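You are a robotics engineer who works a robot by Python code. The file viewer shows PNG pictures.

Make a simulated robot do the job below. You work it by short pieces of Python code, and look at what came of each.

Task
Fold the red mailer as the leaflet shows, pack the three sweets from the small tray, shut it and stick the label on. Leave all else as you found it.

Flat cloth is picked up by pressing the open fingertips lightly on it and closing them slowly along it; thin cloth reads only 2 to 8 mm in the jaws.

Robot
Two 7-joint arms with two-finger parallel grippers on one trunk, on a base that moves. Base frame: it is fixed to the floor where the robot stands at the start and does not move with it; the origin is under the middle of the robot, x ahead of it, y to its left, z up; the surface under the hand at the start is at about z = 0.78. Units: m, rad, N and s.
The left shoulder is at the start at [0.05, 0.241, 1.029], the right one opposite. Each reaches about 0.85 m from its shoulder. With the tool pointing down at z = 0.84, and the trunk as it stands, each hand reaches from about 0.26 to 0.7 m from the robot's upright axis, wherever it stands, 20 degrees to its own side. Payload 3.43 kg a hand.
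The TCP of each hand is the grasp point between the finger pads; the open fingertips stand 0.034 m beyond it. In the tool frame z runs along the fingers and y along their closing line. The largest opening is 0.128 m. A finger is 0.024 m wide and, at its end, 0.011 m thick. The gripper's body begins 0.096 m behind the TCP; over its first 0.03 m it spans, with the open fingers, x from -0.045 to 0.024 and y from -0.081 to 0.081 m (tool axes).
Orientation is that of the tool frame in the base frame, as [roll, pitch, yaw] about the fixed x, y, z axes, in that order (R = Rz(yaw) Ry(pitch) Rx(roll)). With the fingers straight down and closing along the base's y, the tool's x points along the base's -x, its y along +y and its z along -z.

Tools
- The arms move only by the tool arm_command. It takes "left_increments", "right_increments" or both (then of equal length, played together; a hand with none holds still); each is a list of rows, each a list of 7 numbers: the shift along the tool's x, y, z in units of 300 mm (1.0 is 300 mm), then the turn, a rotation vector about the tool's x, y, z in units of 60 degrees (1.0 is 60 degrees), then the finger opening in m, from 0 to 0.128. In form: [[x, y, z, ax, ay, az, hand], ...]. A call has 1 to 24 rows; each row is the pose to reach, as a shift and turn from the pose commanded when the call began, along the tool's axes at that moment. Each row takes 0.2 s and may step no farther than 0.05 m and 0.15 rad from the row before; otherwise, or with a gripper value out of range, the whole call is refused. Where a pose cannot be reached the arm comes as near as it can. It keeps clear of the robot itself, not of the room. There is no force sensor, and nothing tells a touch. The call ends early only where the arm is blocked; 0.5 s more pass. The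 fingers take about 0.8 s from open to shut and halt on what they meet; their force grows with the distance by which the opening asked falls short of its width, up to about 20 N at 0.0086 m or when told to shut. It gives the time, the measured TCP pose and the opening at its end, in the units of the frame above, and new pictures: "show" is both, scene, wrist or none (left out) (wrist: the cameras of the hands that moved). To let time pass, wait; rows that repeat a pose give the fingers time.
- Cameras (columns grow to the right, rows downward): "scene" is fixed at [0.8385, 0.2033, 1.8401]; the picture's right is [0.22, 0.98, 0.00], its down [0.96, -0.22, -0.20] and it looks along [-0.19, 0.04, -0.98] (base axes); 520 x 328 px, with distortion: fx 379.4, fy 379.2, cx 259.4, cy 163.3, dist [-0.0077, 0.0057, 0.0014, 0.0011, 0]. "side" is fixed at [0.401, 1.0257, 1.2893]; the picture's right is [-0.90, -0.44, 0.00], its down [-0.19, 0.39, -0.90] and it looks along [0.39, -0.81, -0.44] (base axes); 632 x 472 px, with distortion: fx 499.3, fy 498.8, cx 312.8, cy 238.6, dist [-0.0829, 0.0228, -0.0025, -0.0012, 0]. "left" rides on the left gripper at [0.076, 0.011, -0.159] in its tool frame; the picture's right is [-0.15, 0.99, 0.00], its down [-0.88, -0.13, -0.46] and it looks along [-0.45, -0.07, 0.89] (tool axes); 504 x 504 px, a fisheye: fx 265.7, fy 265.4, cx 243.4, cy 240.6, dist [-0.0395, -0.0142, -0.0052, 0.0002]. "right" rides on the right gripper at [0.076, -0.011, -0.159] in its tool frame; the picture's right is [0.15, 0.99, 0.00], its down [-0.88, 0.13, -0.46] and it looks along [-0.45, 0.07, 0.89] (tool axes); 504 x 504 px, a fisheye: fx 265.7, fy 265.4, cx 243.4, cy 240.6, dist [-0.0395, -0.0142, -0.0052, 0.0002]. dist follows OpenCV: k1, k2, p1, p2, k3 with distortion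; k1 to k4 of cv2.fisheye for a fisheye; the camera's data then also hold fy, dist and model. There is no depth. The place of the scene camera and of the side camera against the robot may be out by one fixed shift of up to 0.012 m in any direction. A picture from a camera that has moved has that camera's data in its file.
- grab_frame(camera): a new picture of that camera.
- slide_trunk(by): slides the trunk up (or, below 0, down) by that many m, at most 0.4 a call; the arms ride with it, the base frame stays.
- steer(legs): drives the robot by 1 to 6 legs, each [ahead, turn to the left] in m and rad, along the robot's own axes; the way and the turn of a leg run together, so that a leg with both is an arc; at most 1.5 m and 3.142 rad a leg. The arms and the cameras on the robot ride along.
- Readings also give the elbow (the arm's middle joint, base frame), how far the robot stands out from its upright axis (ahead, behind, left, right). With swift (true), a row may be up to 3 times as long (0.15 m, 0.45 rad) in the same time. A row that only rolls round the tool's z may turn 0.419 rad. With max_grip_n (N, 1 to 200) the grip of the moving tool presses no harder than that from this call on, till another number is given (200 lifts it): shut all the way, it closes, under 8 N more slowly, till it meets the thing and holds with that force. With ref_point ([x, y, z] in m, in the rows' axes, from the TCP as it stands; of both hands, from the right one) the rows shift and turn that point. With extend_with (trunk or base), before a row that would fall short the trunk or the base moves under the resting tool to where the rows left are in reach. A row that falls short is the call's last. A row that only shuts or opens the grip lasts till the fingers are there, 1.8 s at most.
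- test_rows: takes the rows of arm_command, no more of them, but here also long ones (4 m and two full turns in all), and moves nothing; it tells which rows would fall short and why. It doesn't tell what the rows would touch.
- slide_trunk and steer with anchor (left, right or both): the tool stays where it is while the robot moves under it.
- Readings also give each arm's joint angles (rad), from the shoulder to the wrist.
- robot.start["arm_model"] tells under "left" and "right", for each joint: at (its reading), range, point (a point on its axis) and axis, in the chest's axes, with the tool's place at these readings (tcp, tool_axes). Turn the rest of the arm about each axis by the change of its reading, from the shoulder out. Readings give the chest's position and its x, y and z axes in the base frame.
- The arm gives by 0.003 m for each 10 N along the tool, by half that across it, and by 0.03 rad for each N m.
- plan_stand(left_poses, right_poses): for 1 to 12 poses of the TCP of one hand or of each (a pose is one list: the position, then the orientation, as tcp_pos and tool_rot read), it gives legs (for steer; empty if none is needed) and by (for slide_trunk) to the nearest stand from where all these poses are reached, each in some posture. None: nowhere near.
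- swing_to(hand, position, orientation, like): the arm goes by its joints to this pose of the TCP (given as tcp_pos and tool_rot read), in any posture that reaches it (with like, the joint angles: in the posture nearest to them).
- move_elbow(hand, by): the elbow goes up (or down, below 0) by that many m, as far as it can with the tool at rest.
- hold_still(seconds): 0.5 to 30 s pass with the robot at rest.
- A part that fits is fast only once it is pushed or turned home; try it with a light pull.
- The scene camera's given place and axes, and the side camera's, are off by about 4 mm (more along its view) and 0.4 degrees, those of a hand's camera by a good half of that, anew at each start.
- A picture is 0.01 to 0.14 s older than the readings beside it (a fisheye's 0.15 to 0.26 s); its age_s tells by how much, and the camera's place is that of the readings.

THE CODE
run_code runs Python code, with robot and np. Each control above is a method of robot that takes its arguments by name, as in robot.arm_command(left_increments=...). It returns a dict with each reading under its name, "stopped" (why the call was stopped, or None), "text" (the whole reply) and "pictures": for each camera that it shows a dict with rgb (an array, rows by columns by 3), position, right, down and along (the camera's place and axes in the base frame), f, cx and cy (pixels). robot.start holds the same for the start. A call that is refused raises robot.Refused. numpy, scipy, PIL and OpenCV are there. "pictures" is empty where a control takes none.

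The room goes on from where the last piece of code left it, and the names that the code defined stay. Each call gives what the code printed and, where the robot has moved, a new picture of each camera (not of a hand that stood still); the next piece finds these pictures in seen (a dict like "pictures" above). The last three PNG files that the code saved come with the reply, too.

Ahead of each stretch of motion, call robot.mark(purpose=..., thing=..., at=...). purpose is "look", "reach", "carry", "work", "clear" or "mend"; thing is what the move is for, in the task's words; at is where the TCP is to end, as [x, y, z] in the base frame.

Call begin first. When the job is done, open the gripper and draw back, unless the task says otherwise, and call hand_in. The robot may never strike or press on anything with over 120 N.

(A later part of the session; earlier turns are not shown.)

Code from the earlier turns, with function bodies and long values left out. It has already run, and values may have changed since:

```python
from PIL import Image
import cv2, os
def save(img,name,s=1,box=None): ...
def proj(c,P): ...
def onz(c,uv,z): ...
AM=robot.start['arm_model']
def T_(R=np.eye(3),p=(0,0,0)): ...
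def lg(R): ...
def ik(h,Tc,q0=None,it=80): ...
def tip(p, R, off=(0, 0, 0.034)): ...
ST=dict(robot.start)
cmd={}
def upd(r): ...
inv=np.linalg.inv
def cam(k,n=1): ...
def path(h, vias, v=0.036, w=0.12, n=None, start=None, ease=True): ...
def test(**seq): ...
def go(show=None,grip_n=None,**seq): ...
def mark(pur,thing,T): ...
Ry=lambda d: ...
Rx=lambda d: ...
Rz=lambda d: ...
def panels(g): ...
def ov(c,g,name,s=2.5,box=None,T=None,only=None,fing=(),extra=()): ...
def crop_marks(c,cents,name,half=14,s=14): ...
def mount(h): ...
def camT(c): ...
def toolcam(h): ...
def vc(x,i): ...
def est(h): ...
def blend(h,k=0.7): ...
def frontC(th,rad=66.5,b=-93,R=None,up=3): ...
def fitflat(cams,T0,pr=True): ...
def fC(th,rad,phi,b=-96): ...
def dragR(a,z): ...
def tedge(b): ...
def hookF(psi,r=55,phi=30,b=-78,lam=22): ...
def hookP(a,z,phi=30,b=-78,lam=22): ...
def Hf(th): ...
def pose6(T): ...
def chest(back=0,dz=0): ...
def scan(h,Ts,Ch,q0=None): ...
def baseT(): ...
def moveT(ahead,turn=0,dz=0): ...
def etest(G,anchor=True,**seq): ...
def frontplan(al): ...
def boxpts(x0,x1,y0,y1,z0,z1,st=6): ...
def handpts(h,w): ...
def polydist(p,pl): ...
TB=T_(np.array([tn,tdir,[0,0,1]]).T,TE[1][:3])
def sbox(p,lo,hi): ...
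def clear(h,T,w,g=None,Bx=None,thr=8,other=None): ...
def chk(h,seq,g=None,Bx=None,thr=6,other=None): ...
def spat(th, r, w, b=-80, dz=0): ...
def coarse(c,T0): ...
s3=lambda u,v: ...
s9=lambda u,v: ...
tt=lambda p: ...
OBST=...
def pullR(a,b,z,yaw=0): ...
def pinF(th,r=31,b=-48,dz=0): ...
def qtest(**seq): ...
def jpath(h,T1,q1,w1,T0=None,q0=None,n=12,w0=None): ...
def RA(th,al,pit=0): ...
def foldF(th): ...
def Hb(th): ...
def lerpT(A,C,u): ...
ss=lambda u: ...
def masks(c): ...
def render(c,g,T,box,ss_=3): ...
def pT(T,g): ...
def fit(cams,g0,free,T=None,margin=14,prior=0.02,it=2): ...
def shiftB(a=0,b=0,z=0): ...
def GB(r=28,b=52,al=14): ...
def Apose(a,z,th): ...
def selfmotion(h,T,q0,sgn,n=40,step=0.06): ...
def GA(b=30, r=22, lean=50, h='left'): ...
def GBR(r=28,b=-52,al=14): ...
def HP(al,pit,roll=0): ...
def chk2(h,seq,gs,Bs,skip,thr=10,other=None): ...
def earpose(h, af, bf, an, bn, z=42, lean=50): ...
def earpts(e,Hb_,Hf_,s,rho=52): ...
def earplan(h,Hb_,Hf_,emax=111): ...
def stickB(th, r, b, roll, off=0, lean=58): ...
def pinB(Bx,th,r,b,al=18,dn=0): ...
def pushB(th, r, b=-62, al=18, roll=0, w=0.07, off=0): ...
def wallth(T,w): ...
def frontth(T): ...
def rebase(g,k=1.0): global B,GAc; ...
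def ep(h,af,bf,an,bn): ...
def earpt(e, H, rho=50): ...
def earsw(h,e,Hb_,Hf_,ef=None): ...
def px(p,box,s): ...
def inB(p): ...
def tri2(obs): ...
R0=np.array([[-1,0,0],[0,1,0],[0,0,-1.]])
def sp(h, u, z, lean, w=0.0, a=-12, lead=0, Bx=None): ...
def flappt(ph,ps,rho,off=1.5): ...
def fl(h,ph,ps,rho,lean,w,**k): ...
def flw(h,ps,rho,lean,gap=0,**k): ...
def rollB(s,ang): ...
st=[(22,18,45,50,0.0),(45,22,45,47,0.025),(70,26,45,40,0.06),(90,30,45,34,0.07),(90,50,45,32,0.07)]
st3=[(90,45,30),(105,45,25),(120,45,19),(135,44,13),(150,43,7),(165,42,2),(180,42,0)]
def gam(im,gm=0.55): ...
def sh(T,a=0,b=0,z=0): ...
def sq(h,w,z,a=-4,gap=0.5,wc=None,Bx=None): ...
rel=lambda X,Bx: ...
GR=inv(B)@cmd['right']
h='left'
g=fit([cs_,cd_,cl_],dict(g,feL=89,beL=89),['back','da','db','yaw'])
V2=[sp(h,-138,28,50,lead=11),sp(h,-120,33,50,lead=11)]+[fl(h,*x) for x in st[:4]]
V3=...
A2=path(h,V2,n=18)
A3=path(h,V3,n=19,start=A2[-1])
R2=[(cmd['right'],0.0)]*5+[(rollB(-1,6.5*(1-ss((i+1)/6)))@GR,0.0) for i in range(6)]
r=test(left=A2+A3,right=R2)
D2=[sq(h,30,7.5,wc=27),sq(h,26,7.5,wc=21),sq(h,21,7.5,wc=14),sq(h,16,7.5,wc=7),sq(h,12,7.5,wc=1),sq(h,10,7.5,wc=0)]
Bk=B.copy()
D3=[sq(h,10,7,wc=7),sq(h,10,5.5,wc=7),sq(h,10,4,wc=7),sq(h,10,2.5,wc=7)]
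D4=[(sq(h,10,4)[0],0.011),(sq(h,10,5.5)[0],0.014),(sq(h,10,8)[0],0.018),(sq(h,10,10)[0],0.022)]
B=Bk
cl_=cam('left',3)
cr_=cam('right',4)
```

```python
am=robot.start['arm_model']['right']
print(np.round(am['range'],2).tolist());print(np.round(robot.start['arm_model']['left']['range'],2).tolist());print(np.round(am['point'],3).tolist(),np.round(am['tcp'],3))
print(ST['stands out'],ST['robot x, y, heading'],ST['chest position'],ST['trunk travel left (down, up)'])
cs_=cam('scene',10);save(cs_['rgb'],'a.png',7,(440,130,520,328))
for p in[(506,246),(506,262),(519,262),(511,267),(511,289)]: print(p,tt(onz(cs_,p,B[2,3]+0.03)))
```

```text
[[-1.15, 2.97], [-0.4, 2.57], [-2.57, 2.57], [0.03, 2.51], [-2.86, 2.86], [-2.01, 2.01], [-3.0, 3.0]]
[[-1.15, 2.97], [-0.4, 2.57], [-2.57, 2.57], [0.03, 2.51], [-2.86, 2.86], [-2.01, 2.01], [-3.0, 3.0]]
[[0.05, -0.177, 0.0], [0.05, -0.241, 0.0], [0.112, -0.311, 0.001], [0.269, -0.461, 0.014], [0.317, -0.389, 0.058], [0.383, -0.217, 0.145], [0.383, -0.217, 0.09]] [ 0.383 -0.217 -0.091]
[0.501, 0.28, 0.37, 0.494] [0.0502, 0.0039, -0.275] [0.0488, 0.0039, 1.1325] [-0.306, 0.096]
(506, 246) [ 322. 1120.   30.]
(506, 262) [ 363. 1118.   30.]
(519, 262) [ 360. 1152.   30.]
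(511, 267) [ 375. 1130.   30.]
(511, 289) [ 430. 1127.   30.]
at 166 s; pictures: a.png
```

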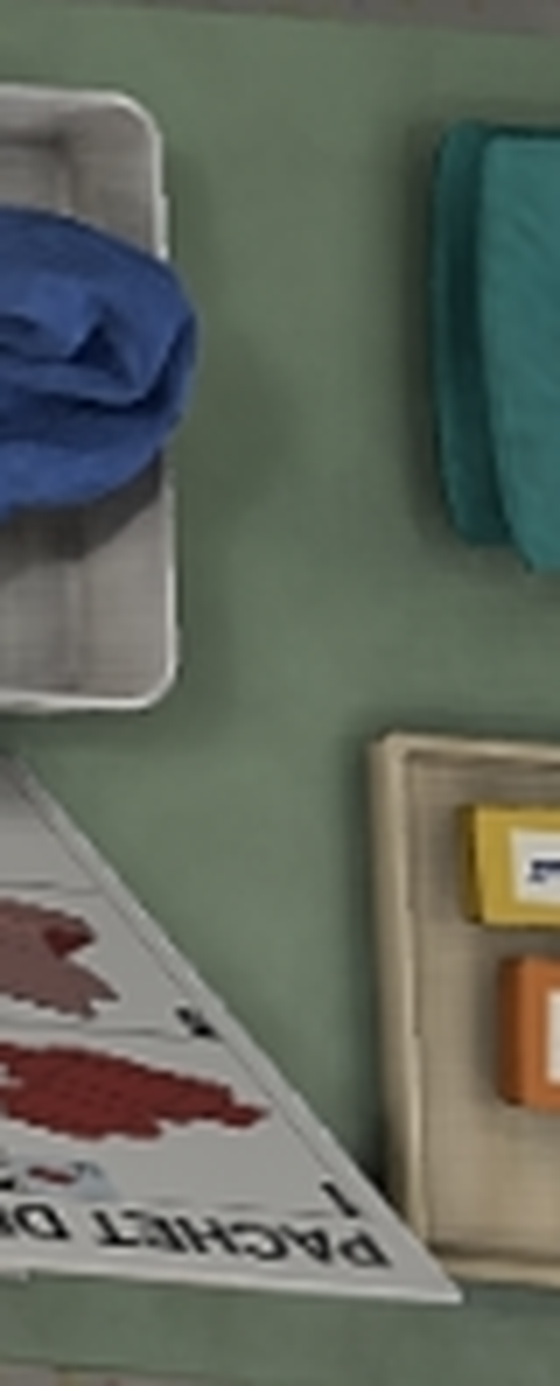

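```python
def TT(p,R): return TB@T_(R,np.array(p,float)/1000)
def standC(x,y,hd,z=1.1325):
    M=TT((x,y,0),Rz(hd));M[2,3]=z;return M
def tipT(p,R,off=33.5): return TB@tip(p,R,(0,0,off/1000))
seeds=[[0.9,0.7,-1.2,1.3,-1.0,1.0,-1.5],[1.2,0.5,-1.3,1.0,-1.9,1.4,-1.9],[0.3,1.2,-0.3,0.6,-1.3,1.0,-2.5],[1.3,1.3,-1.5,0.5,-1.5,1.0,0],[1.3,0.3,-1.0,0.5,-0.5,-0.8,1.0],[1.3,0.3,0,0.5,0,-0.8,0]]
def best(h,T,C):
    out=[]
    rg=np.array(AM[h]['range'])
    for s in seeds:
        q,e=ik(h,inv(C)@T,s,60);out.append((e,-np.minimum(q-rg[:,0],rg[:,1]-q).min(),q))
        if e<1e-3: break
    e,m,q=min(out,key=lambda t:(round(t[0],3),t[1]));return q,e
# camera up-forward when the hand is tilted: x axis = +tilt direction
Rp=lambda yaw,t:Rz(yaw)@Ry(-t)@Rz(180)@R0
Rq=lambda yaw,t:Rz(yaw)@Ry(-t)@R0
print(np.round(Rp(0,30),2),np.round(Rq(0,30),2))
for (x,y,hd) in[(-385,930,55),(-385,880,60),(-370,850,75)]:
  for z in(1.05,1.13):
    C=standC(x,y,hd,z);print(x,y,hd,z,tt((C@[.05,-.241,0,1])[:3]))
    for nm,p,yaw in[('yel',(343,1165,10),0),('or',(403,1170,10),0),('3rd',(400,1290,10),0),('box',(150,210,10),-90),('box',(150,330,10),-90),('boxup',(150,210,130),-90)]:
        q,e=best('right',tipT(p,Rp(yaw,35)),C);q2,e2=best('right',tipT(p,Rq(yaw,35)),C);print('  ',nm,round(e*1000),np.round(q,1),round(e2*1000),np.round(q2,1))
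```

```text
[[ 0.87 -0.    0.5 ]
 [-0.   -1.    0.  ]
 [ 0.5  -0.   -0.87]] [[-0.87  0.    0.5 ]
 [ 0.    1.    0.  ]
 [-0.5   0.   -0.87]]
-385 930 55 1.05 [-159.  833.  269.]
   yel 0 [ 1.2  0.9 -1.1  1.5 -2.4  1.6  1.4] 0 [ 1.6  0.9 -1.7  1.5 -2.2  1.4 -1.6]
   or 0 [ 1.3  0.8 -1.2  1.2 -2.4  1.5  1.3] 0 [ 1.6  0.8 -1.7  1.2 -2.1  1.3 -1.7]
   3rd 0 [ 1.5  0.2 -1.3  0.1 -2.4  1.2  1. ] 0 [ 1.5  0.2 -1.7  0.1 -2.   1.2 -2.1]
   box 0 [-0.6  1.7 -2.2  0.9 -2.  -0.7 -3. ] 0 [ 0.9  2.2 -2.3  0.9 -1.   0.7 -2. ]
   box 0 [-0.4  2.1 -1.8  1.5 -2.6 -0.3 -2.7] 0 [ 0.5  2.3 -1.9  1.5 -1.3  0.6 -1.4]
   boxup 0 [ 0.1  2.  -2.5  0.9 -2.6 -0.8 -2.7] 0 [ 1.7  2.3 -1.1  0.9 -2.5  1.6 -2.2]
-385 930 55 1.13 [-159.  833.  349.]
   yel 0 [ 1.   0.8 -1.1  1.4 -2.5  1.5  1.5] 0 [ 1.4  0.9 -1.8  1.4 -2.2  1.3 -1.5]
   or 0 [ 1.1  0.8 -1.1  1.1 -2.5  1.3  1.3] 0 [ 1.4  0.8 -1.7  1.1 -2.2  1.2 -1.7]
   3rd 11 [ 1.4  0.3 -1.7  0.3 -2.1  1.1  1.2] 10 [ 1.2  0.1  0.1  0.4 -0.5 -1.2  0.9]
   box 0 [-0.8  1.6 -1.8  0.8 -2.1 -0.6 -2.9] 0 [ 1.4  2.2 -2.3  0.8 -1.6  0.8 -1.8]
   box 0 [-0.5  2.  -1.7  1.5 -2.5 -0.2 -2.7] 0 [ 0.8  2.2 -2.1  1.5 -1.7  0.7 -1.1]
   boxup 0 [-0.7  1.7 -2.3  1.  -1.9 -0.9 -3. ] 0 [ 0.9  2.3 -2.1  1.  -1.2  0.8 -2. ]
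-385 880 60 1.05 [-151.  803.  269.]
   yel 0 [ 1.2  0.9 -1.1  1.4 -2.4  1.6  1.4] 0 [ 1.6  0.9 -1.7  1.4 -2.2  1.4 -1.5]
   or 0 [ 1.3  0.8 -1.2  1.1 -2.4  1.5  1.3] 0 [ 1.6  0.8 -1.7  1.1 -2.1  1.3 -1.7]
   3rd 17 [ 1.5  0.3 -1.3  0.3 -2.3  1.2  1.2] 17 [ 1.4  0.2 -0.5  0.3  0.  -1.3  1. ]
   box 0 [ 0.1  1.9 -2.5  1.2 -2.4 -0.5 -2.9] 0 [ 0.7  2.3 -2.3  1.2 -0.9  0.5 -1.9]
   box 0 [-0.4  2.2 -1.9  1.7 -2.6 -0.2 -2.7] 0 [ 0.3  2.4 -2.   1.7 -1.2  0.5 -1.3]
   boxup 0 [ 0.1  2.1 -2.5  1.1 -2.6 -0.7 -2.8] 0 [ 1.8  2.5 -1.1  1.1 -2.6  1.7 -2.2]
-385 880 60 1.13 [-151.  803.  349.]
   yel 0 [ 1.1  0.8 -1.1  1.3 -2.5  1.5  1.5] 0 [ 1.4  0.9 -1.8  1.3 -2.2  1.3 -1.5]
   or 0 [ 1.1  0.7 -1.1  1.  -2.5  1.3  1.3] 0 [ 1.4  0.8 -1.7  1.  -2.2  1.2 -1.7]
   3rd 27 [ 1.3  0.3 -1.3  0.3 -2.5  1.1  1.2] 24 [ 1.4  0.4 -1.6  0.4 -2.1  1.1 -1.8]
   box 0 [-0.2  1.6 -2.4  1.1 -2.  -0.5 -3. ] 0 [ 1.2  2.3 -2.3  1.1 -1.5  0.7 -1.6]
   box 0 [-0.4  2.  -1.8  1.6 -2.5 -0.1 -2.7] 0 [ 0.7  2.2 -2.1  1.6 -1.7  0.6 -1. ]
   boxup 0 [ 0.1  2.  -2.5  1.2 -2.6 -0.5 -2.8] 0 [ 0.6  2.3 -2.3  1.2 -0.8  0.6 -2. ]
-370 850 75 1.05 [-124.  836.  269.]
   yel 0 [ 1.1  1.2 -1.1  1.6 -2.3  1.6  1.6] 0 [ 1.5  1.3 -1.6  1.6 -2.2  1.5 -1.5]
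   or 0 [ 1.2  1.2 -1.2  1.3 -2.3  1.5  1.4] 0 [ 1.5  1.2 -1.6  1.3 -2.2  1.4 -1.6]
   3rd 0 [ 1.4  0.7 -1.2  0.7 -2.4  1.4  1.3] 0 [ 1.5  0.8 -1.7  0.7 -2.1  1.3 -1.8]
   box 0 [ 1.   2.6 -2.5  1.1 -1.   0.6  1.2] 0 [ 1.   2.6 -2.5  1.1 -1.   0.6 -1.9]
   box 0 [ 0.3  2.2 -2.6  1.6 -2.6 -0.2 -2.8] 0 [ 0.4  2.3 -2.5  1.6 -0.6  0.2 -1.9]
   boxup 0 [ 0.8  2.6 -2.6  1.  -0.5  0.7  0.8] 0 [ 0.8  2.6 -2.6  1.  -0.5  0.7 -2.3]
-370 850 75 1.13 [-124.  836.  349.]
   yel 0 [ 0.8  1.2 -1.   1.5 -2.4  1.5  1.6] 0 [ 1.3  1.2 -1.6  1.5 -2.3  1.4 -1.4]
   or 0 [ 1.   1.2 -1.2  1.3 -2.4  1.3  1.5] 0 [ 1.3  1.2 -1.6  1.3 -2.2  1.2 -1.5]
   3rd 0 [ 1.2  0.7 -1.1  0.6 -2.5  1.3  1.3] 0 [ 1.4  0.7 -1.7  0.6 -2.1  1.1 -1.8]
   box 0 [ 1.3  2.6 -2.6  1.  -1.3  0.6  1.4] 0 [ 1.3  2.6 -2.6  1.  -1.3  0.6 -1.8]
   box 0 [ 0.9  2.4 -2.5  1.6 -1.6  0.4  2.1] 0 [ 0.9  2.4 -2.5  1.6 -1.6  0.4 -1. ]
   boxup 0 [ 0.9  2.6 -2.5  1.1 -0.9  0.6  1.1] 0 [ 0.9  2.6 -2.5  1.1 -0.9  0.6 -2.1]
at 166 s; pictures: none, as the robot has not moved
```

```python
cs_=cam('scene',6);cl_=cam('left',3);cr_=cam('right',3)
def floorview(c,z,x0=-1100,x1=100,y0=-500,y1=1600,s=0.5):
    xs=np.arange(x0,x1,1/s);ys=np.arange(y1,y0,-1/s)
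    X,Y=np.meshgrid(xs[::-1],ys,indexing='ij');P=np.stack([X,Y,0*X,0*X+1000],-1)/1000@TB.T;P[...,2]=z
    uv=proj(c,P[...,:3]).astype(np.float32);im=cv2.remap(c['rgb'],uv[...,0],uv[...,1],cv2.INTER_CUBIC)
    for x in range(x0,x1,100): cv2.line(im,(0,int((x1-x)*s)),(im.shape[1],int((x1-x)*s)),(255,255,0) if x==0 else (90,90,160),1);cv2.putText(im,str(x),(0,int((x1-x)*s)),0,0.35,(255,255,255))
    for y in range(y0,y1,100): cv2.line(im,(int((y1-y)*s),0),(int((y1-y)*s),im.shape[0]),(90,90,160),1);cv2.putText(im,str(y),(int((y1-y)*s),10),0,0.35,(255,255,255))
    return im
Image.fromarray(floorview(cs_,0.08,-1100,100,-400,1800,0.6)).save('a.png')
save(gam(cs_['rgb'],0.7),'b.png',6,(80,0,260,120));save(gam(cl_['rgb'],0.7),'c.png',4,(80,0,400,120))
```

```text
at 166 s; pictures: a.png, b.png, c.png
```

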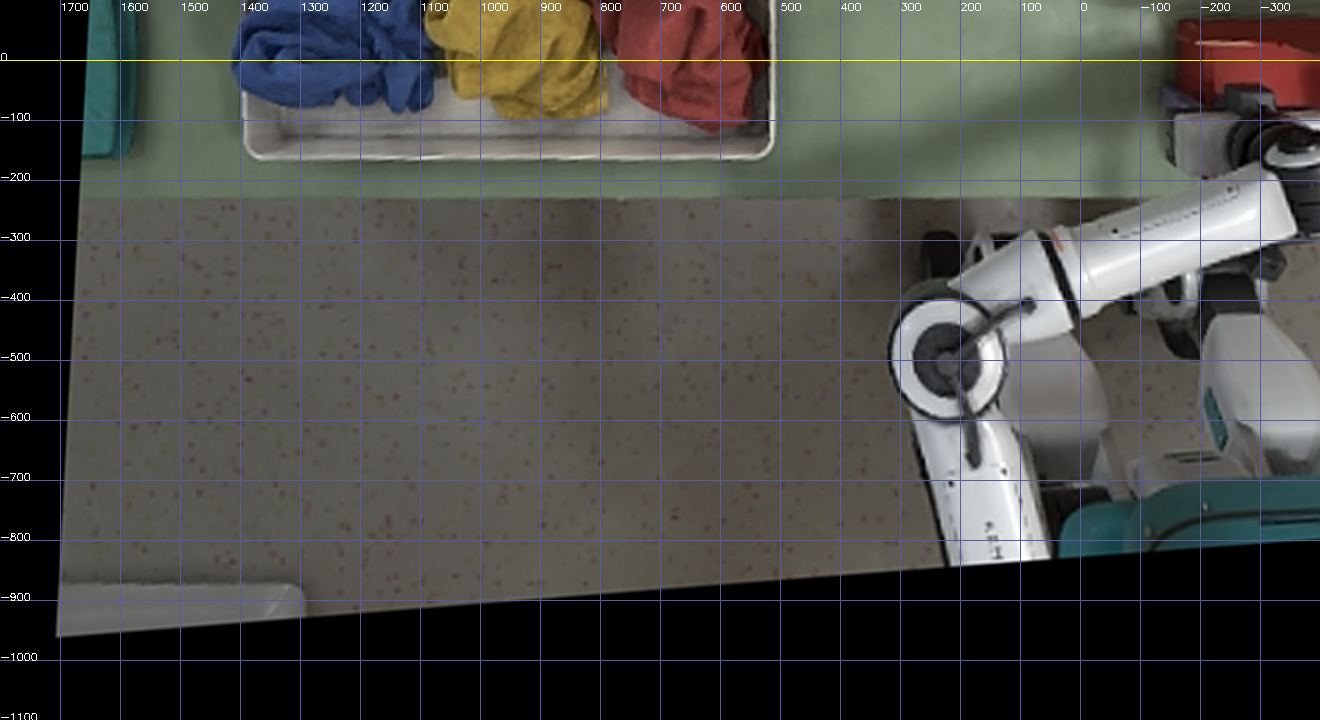

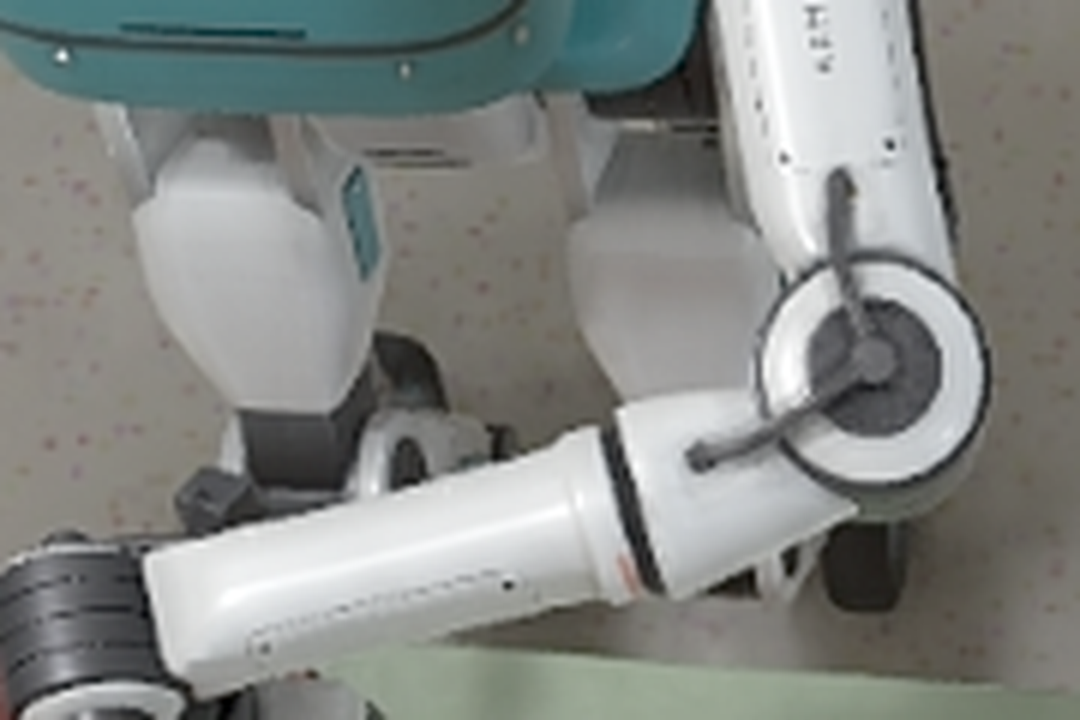

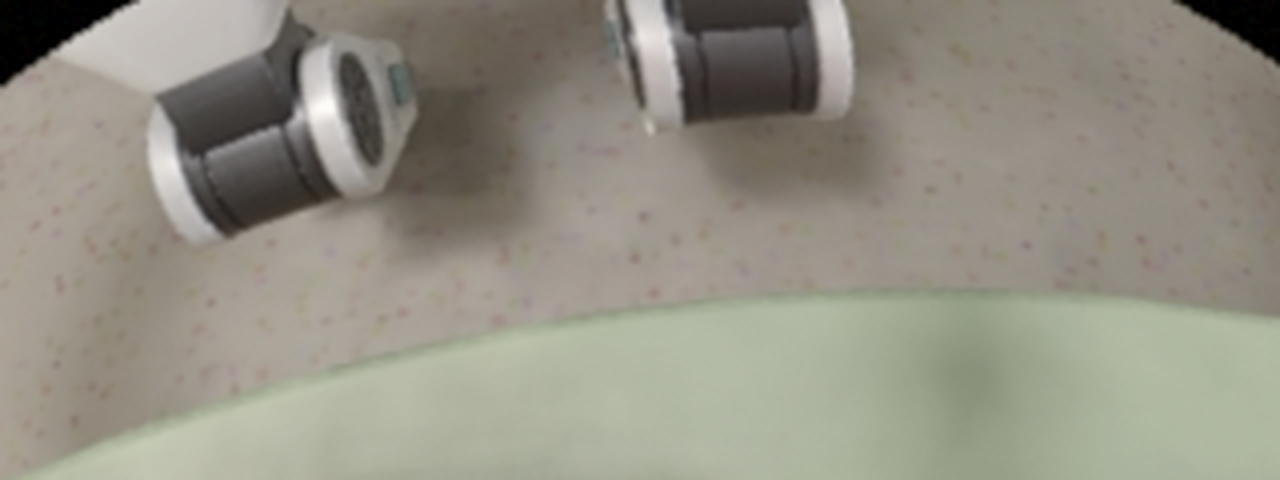

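```python
print(tt(B[:3,3]),np.degrees(lg(TB[:3,:3].T@B[:3,:3])))
B0=B.copy();B1=TT((125,322,0),np.eye(3));B1[2,3]=B0[2,3]
GL=inv(B0)@cmd['left']
Rb=baseT()
def robpose(p,R): 
    M=Rb@tip((p[0],p[1],p[2]+B[2,3]*1000),R,(0,0,0.0335));return M
TRr=robpose((410,-280,200),Rq(-47,35));TRl=robpose((430,215,175),Rq(0,12))
Rs=[(cmd['right'],0.028)]+path('right',[(sh(cmd['right'],z=45),0.03),(sh(cmd['right'],a=-4,z=95),0.035),(TRr,0.06)],n=13,start=(cmd['right'],0.028))
Ls=[(cmd['left'],0.012)]+[(cmd['left'],0.002)]*5+[(lerpT(B0,B1,ss((i+1)/14))@GL,0.002) for i in range(14)]
Bs=[B0]*6+[lerpT(B0,B1,ss((i+1)/14)) for i in range(14)]
g.update(oL=90,iL=180,da=0,db=0,yaw=0)
chk2('right',Rs,g,Bs,(),thr=7)
print([round((inv(B)@T)[2,3]*1000-33) for T,w in Rs])
E=Ls[-1][0]
Lu=[(E,0.03)]+path('left',[(sh(E,z=45),0.03),(sh(E,a=-4,z=95),0.03),(TRl,0.03)],n=10,start=(E,0.03))
chk2('left',Lu,g,B1,(),thr=7)
test(left=Ls+Lu,right=Rs)
```

```text
[110. -22.   0.] [0.         0.         0.64346505]
[14, 37, 62, 93, 115, 131, 147, 162, 173, 182, 188, 192, 194, 194]
left 0 f-/floor:6.5
TEST 31 every row is in reach
at 166 s; pictures: scene, side
```

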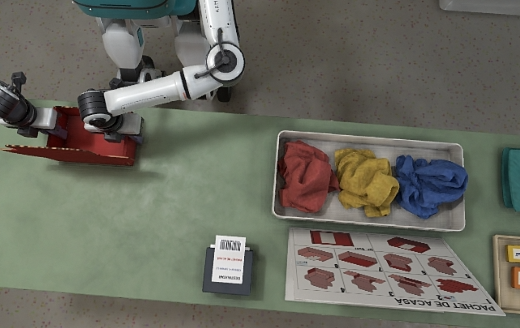

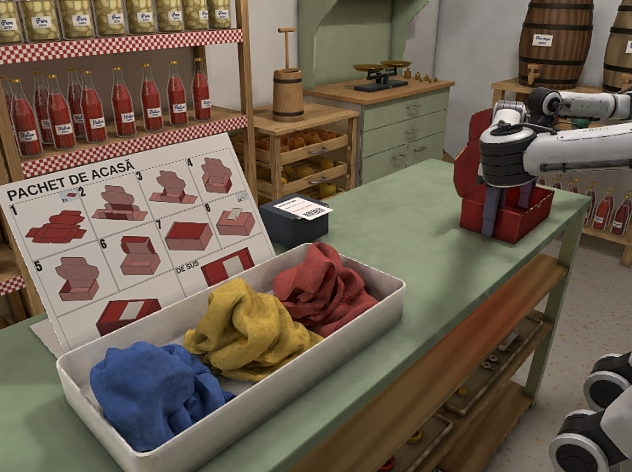

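```python
Ls[0]=(Ls[0][0],0.002)
mark('carry','red mailer',Ls[-1][0])
go(left=Ls,right=Rs)
B=B1
mark('clear','red mailer',Lu[-1][0])
go(left=Lu)
cs_=cam('scene',4);cd_=cam('side',4);cl_=cam('left',2);cr_=cam('right',2)
g=fit([cs_,cd_],dict(g,da=0,db=0,yaw=0),['front','back','lid','da','db','yaw'])
ov(cs_,g,'a.png',5,(110,70,310,210),T=pT(B,g));ov(cd_,g,'b.png',4,(330,110,560,360),T=pT(B,g))
```

```text
left tcp [ 13.8 452.6  42.2] err [-2.4  3.6 -1.3] rot [-0.1 -0.1  0.2] w 0.0088 q [ 1.26  1.07 -1.38  1.58 -1.72  1.49 -2.67] elb [-260.  575.  306.]
right tcp [ -54.9 -189.5  225. ] err [-0.6  2.2 -2.5] rot [-0.1 -0.1  0.2] w 0.0601 q [ 2.1   0.83 -1.87  2.35 -1.72  1.8  -0.9 ] elb [-200. -386.  461.]
left tcp [-57.8 -53.3 206.7] err [-1.   1.1 -1.1] rot [-0.   0.1  0.2] w 0.0301 q [ 1.53  0.92 -1.23  2.1  -1.63  1.77 -1.99] elb [-238.  203.  353.]
{'front': 88.3, 'back': 86.8, 'lid': -1.5, 'da': -0.0, 'db': -1.4, 'yaw': -0.3}
at 174 s; pictures: scene, right, left, side, a.png, b.png
```

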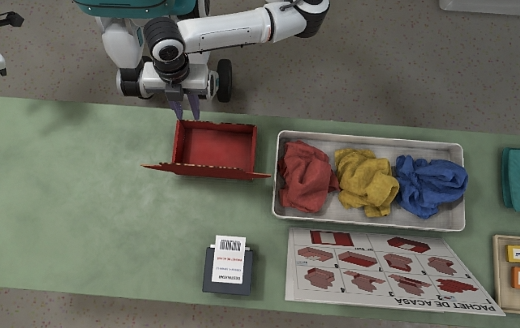

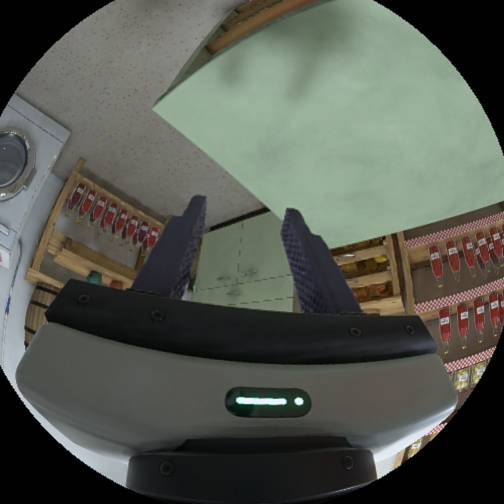

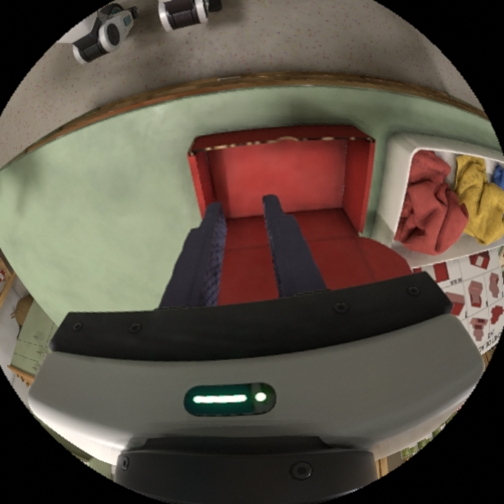

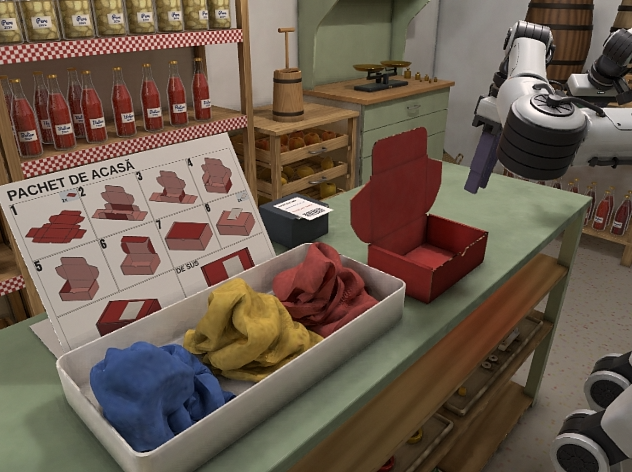

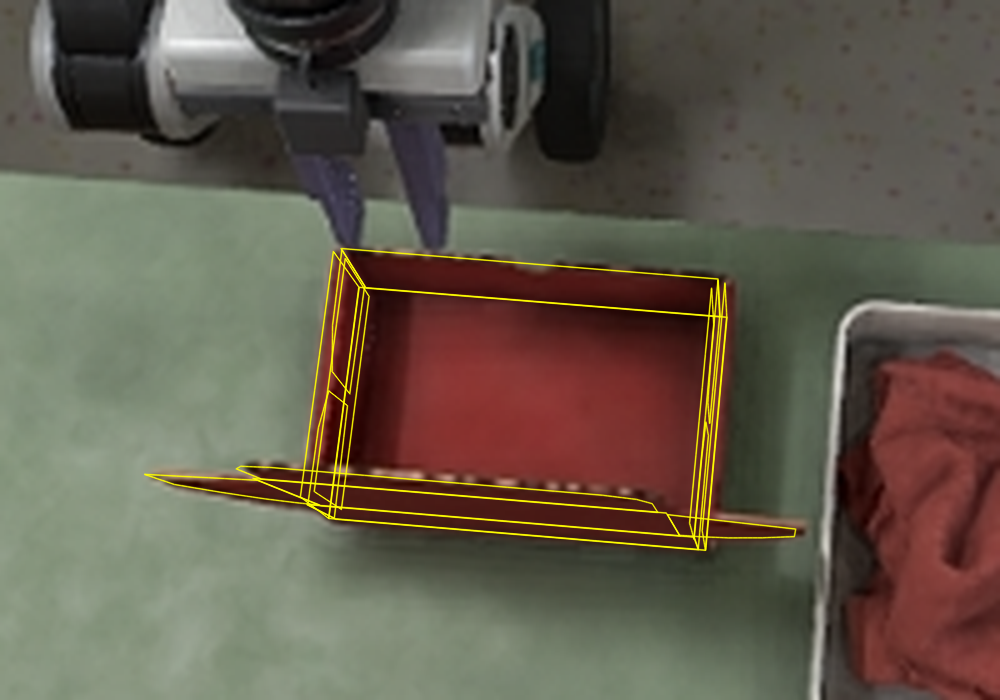

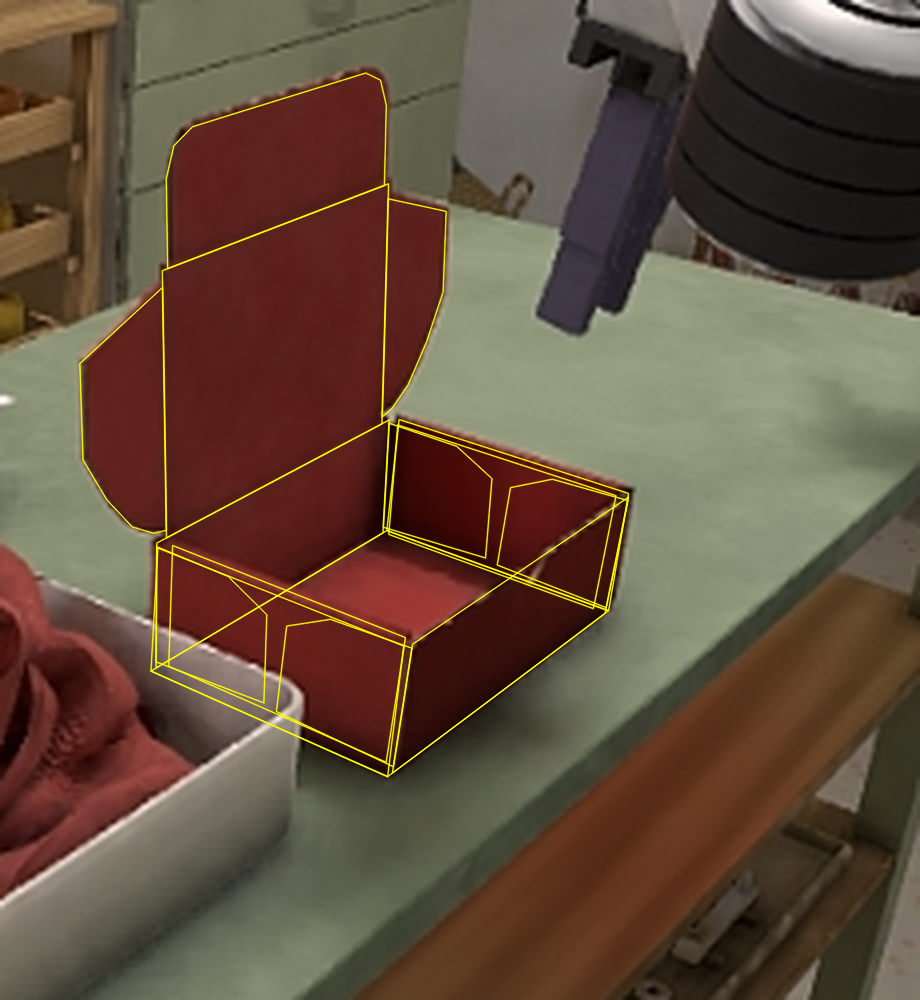

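```python
from scipy.optimize import least_squares
g.update(da=0,db=0.5,yaw=-0.3);rebase(g)
def here():
    M=inv(TB)@baseT();return np.array([M[0,3],M[1,3],np.arctan2(M[1,0],M[0,0])])
def runlegs(s,legs):
    x,y,t=s;out=[]
    for d,a in legs:
        c=d if abs(a)<1e-6 else d*np.sin(a/2)/(a/2);x+=c*np.cos(t+a/2);y+=c*np.sin(t+a/2);t+=a;out.append((x,y,t))
    return np.array(out)
goal=np.array([-0.372,0.925,np.radians(47)])
mk=lambda p:[[-0.04,p[0]],[p[1],0.0],[0.2,p[2]]]
sol=least_squares(lambda p:runlegs(here(),mk(p))[-1]-goal,[1.5,0.7,-0.7]).x
legs=[[round(float(a),3),round(float(b),3)] for a,b in mk(sol)];print(here(),legs,np.round(runlegs(here(),legs),3))
def drive(legs,**k):
    A=baseT();r=upd(robot.steer(legs=legs,**k));print(r['text'][:400]);D=baseT()@inv(A)
    for h in cmd:
        P=D@cmd[h];E=est(h);print(h,'ride err',np.round((E[:3,3]-P[:3,3])*1000,1));cmd[h]=E
    print('at',np.round(here()*[1000,1000,57.3],1));return r
Tg=TT((goal[0]*1000,goal[1]*1000,0),Rz(47));Tg[2,3]=0
mark('reach','sweets in the small tray',Tg@inv(baseT())@cmd['right'])
drive(legs)
cr_=cam('right',4);cl_=cam('left',2)
save(cr_['rgb'],'a.png',2.2)
```

```text
[-0.34761626  0.03901658  0.03233981] [[-0.04, 1.626], [0.732, 0.0], [0.2, -0.838]] [[-0.371  0.012  1.658]
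 [-0.435  0.741  1.658]
 [-0.372  0.925  0.82 ]]
t: 183.9
left_tcp_pos: [0.534, 1.2382, 0.9867]
left_tool_rot: [-3.141, 0.209, -2.626]
left_gripper_width: 0.0301
left_joint angles: [1.524, 0.925, -1.229, 2.108, -1.632, 1.766, -1.988]
left_elbow: [0.2581, 1.3785, 1.1349]
right_tcp_pos: [0.7477, 0.8062, 1.0074]
right_tool_rot: [3.141, 0.614, 2.827]
right_gripper_width: 0.0601
right_joint angles: [2.091, 0.826, -1.869, 2.346, -1.724, 1.799, -0.888]
left ride err [-1.8  0.7 -0.8]
right ride err [-1.5 -0.1 -1.9]
at [-389.6  905.6   47.1]
at 184 s; pictures: scene, right, left, side, a.png
```

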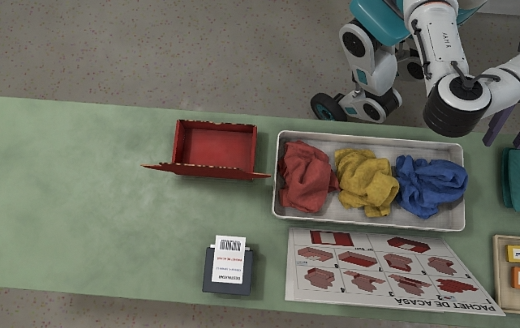

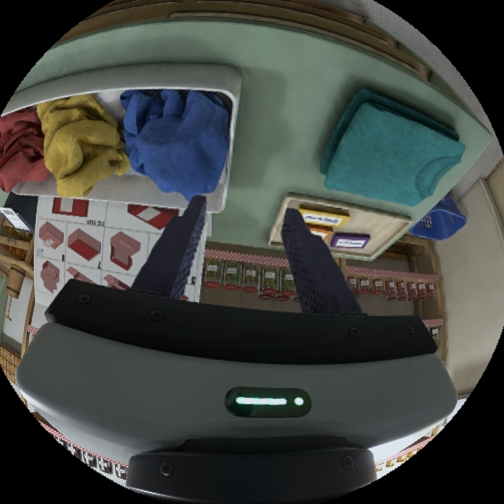

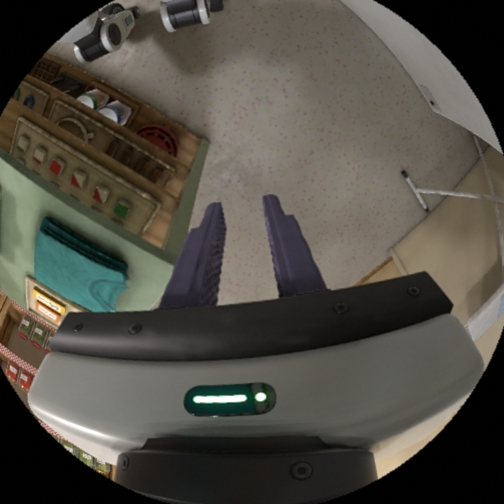

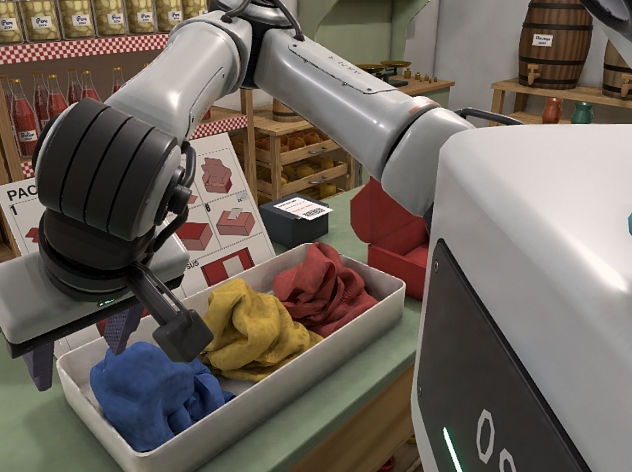

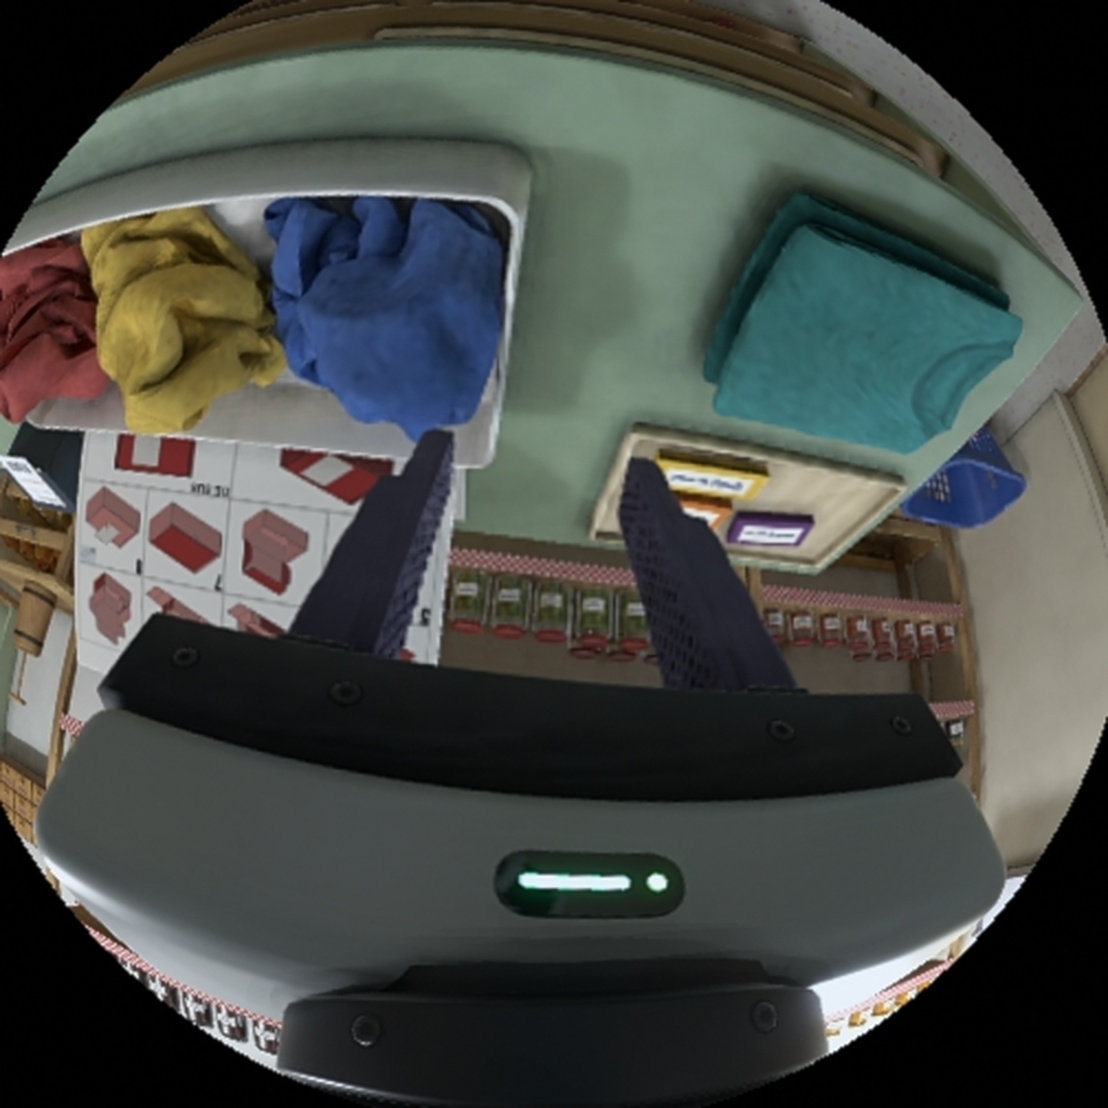

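```python
cr_=cam('right',12);cs_=cam('scene',10);cl_=cam('left',8)
save(cr_['rgb'],'a.png',9,(260,180,420,275));save(cs_['rgb'],'b.png',12,(484,225,520,320))
def tview(c,z,x0,x1,y0,y1,s,grid=50):
    xs=np.arange(x1,x0,-1/s);ys=np.arange(y1,y0,-1/s)
    X,Y=np.meshgrid(xs,ys,indexing='ij');P=np.stack([X,Y,0*X+z,0*X+1000],-1)/1000@TB.T
    uv=proj(c,P[...,:3]).astype(np.float32);im=cv2.remap(c['rgb'],uv[...,0],uv[...,1],cv2.INTER_CUBIC)
    for x in range(x0,x1,grid):
        cv2.line(im,(0,int((x1-x)*s)),(12,int((x1-x)*s)),(255,255,255),1);cv2.putText(im,str(x),(14,int((x1-x)*s)+3),0,0.4,(255,255,255))
        for y in range(y0,y1,grid): cv2.drawMarker(im,(int((y1-y)*s),int((x1-x)*s)),(0,255,255),cv2.MARKER_CROSS,5)
    for y in range(y0,y1,grid): cv2.putText(im,str(y),(int((y1-y)*s)-15,12),0,0.4,(255,255,255))
    return im
print(TB[2,3],B[2,3])
Image.fromarray(np.vstack([tview(cr_,22,250,550,1050,1500,2.2),tview(cs_,22,250,550,1050,1500,2.2)])).save('c.png')
```

```text
0.7807 0.7807340766317167
at 184 s; pictures: a.png, b.png, c.png
```

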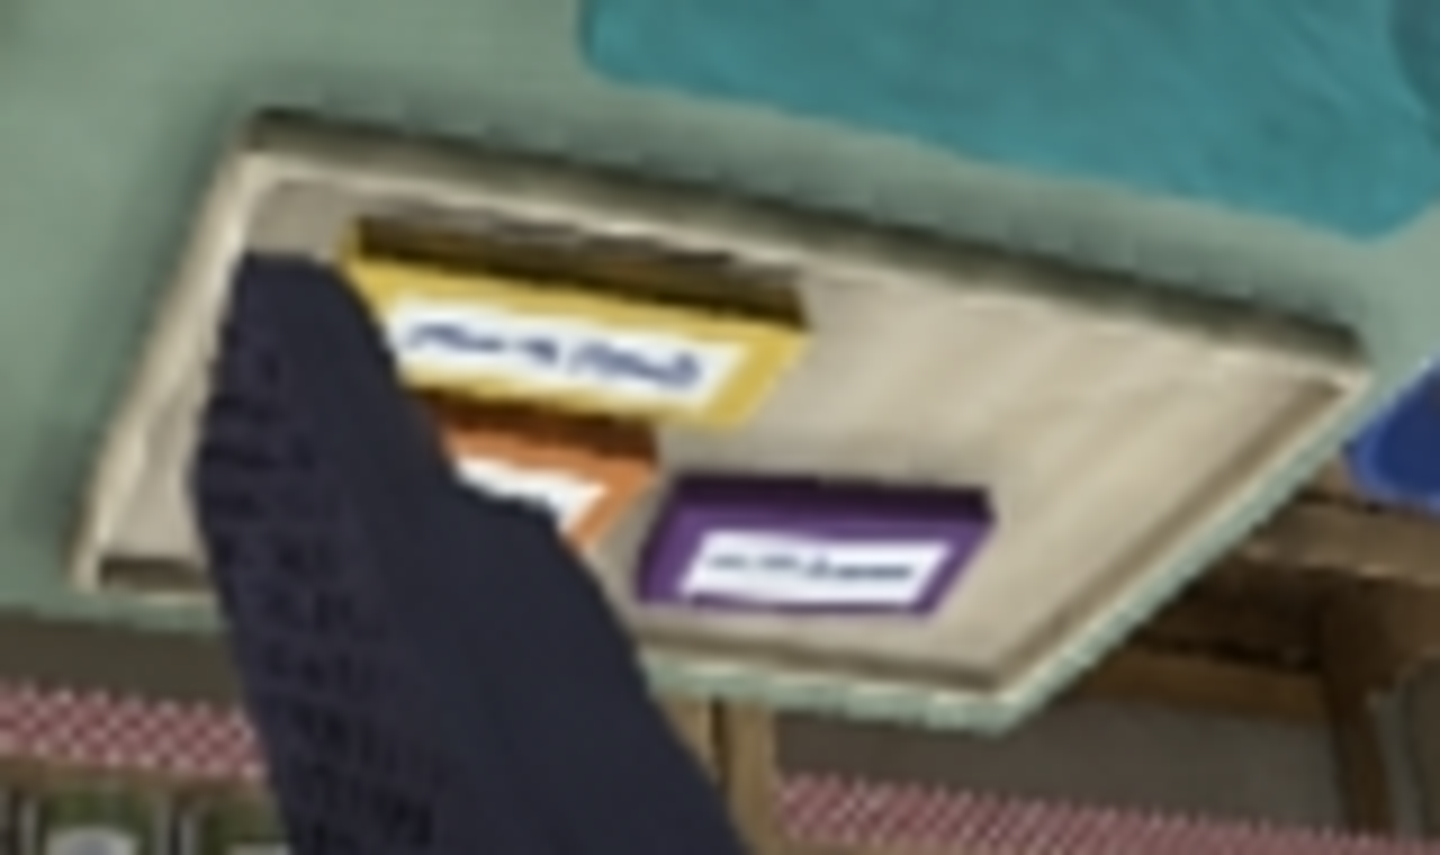

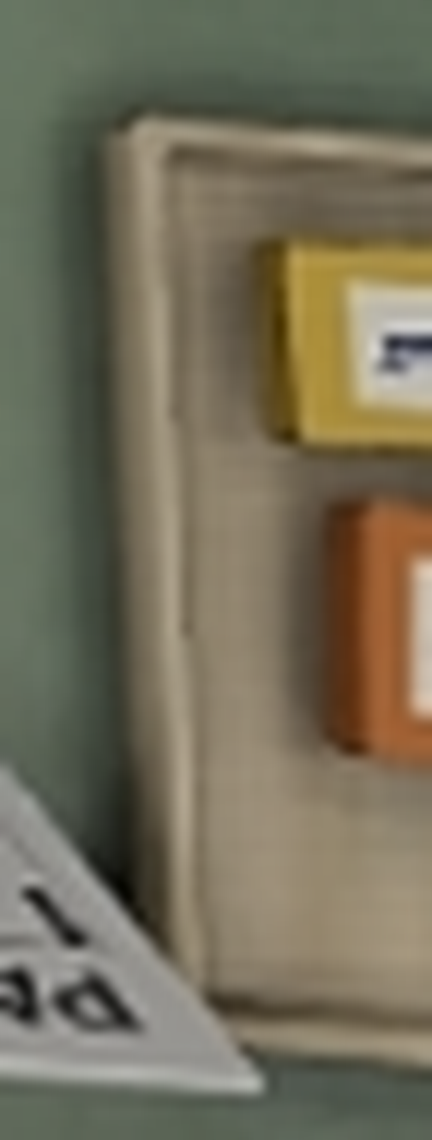

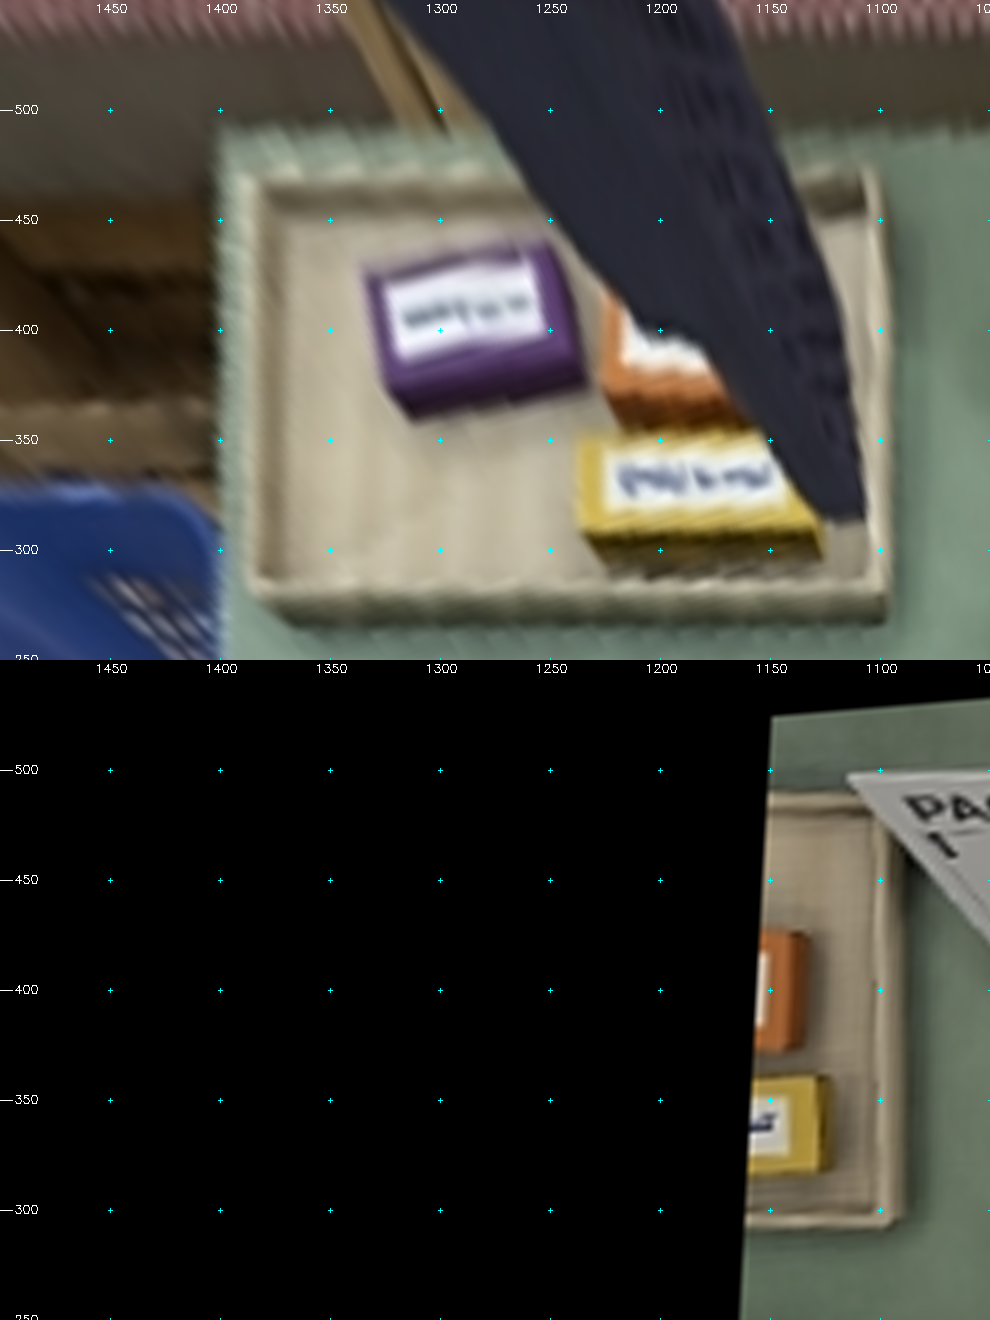

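```python
def inT(p): return np.round((inv(TB)@np.r_[p,1])[:3]*1000,1)
for a,b in[((345,262),(290,243)),((240,152),(140,120))]:
    p,e=tri2([(cr_,px(a,(260,180),9)),(cs_,px(b,(484,225),12))]);print(inT(p),round(e,1))
Y0=tipT((338,1183,95),Rq(0,27))
Rs=path('right',[(Y0,0.128)])
test(right=Rs)
for nm,p,R in[('yel',(338,1183,10),Rq(0,27)),('yelbox',(89,342,10),Rq(0,27)),('or',(400,1180,11),Rq(0,36)),('orbox',(129,257,11),Rq(-90,36))]:
    print(nm,qtest(right=[(Y0,0.128),(tipT(np.add(p,(0,0,130)),R),0.1),(tipT(p,R),0.1)]))
```

```text
[ 317.6 1130.6   18.4] 0.8
[ 292.7 1101.2   13.4] 0.9
TEST 11 every row is in reach
yel every row is in reach
yelbox right hand would fall short: row 2, 3 (row 2: joint 2 at its end (1 is at the shoulder); short by 0.286 m and 0.0 rad; another posture of the arm reaches the last pose; with extend_with the robot looks for a place from which the rows are in reach)
or every row is in reach
orbox every row is in reach
at 184 s; pictures: scene, side
```

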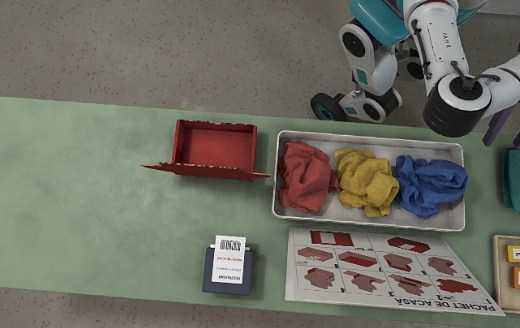

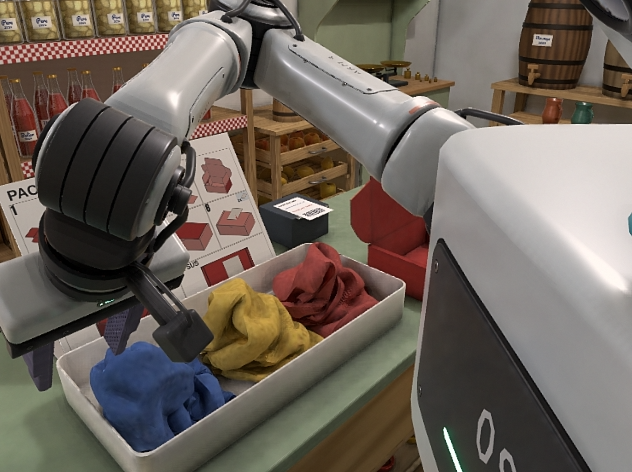

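```python
OBST['cloths']=(TB,np.array([55,490,0]),np.array([290,990,112]))
print(OBST['tray'][1:],OBST['leaflet'][1:])
chk('right',Rs,None,thr=25)
mark('reach','yellow sweet',Y0)
go(right=Rs)
cr_=cam('right',8)
save(cr_['rgb'],'a.png',4,(130,110,450,330))
Image.fromarray(np.vstack([tview(cr_,18.4,280,500,1080,1400,3,20),tview(cr_,26,280,500,1080,1400,3,20)])).save('c.png')
```

```text
((55, 490, 0), (292, 990, 105)) ((330, 525, 0), (485, 970, 262))
right tcp [194.9 861.6 124.6] err [ 1.6  0.  -0.2] rot [-0.2  0.1  0.3] w 0.1276 q [ 1.67  0.44 -1.9   0.9  -1.79  1.28 -1.8 ] elb [-28. 585. 378.]
at 187 s; pictures: scene, right, side, a.png, c.png
```

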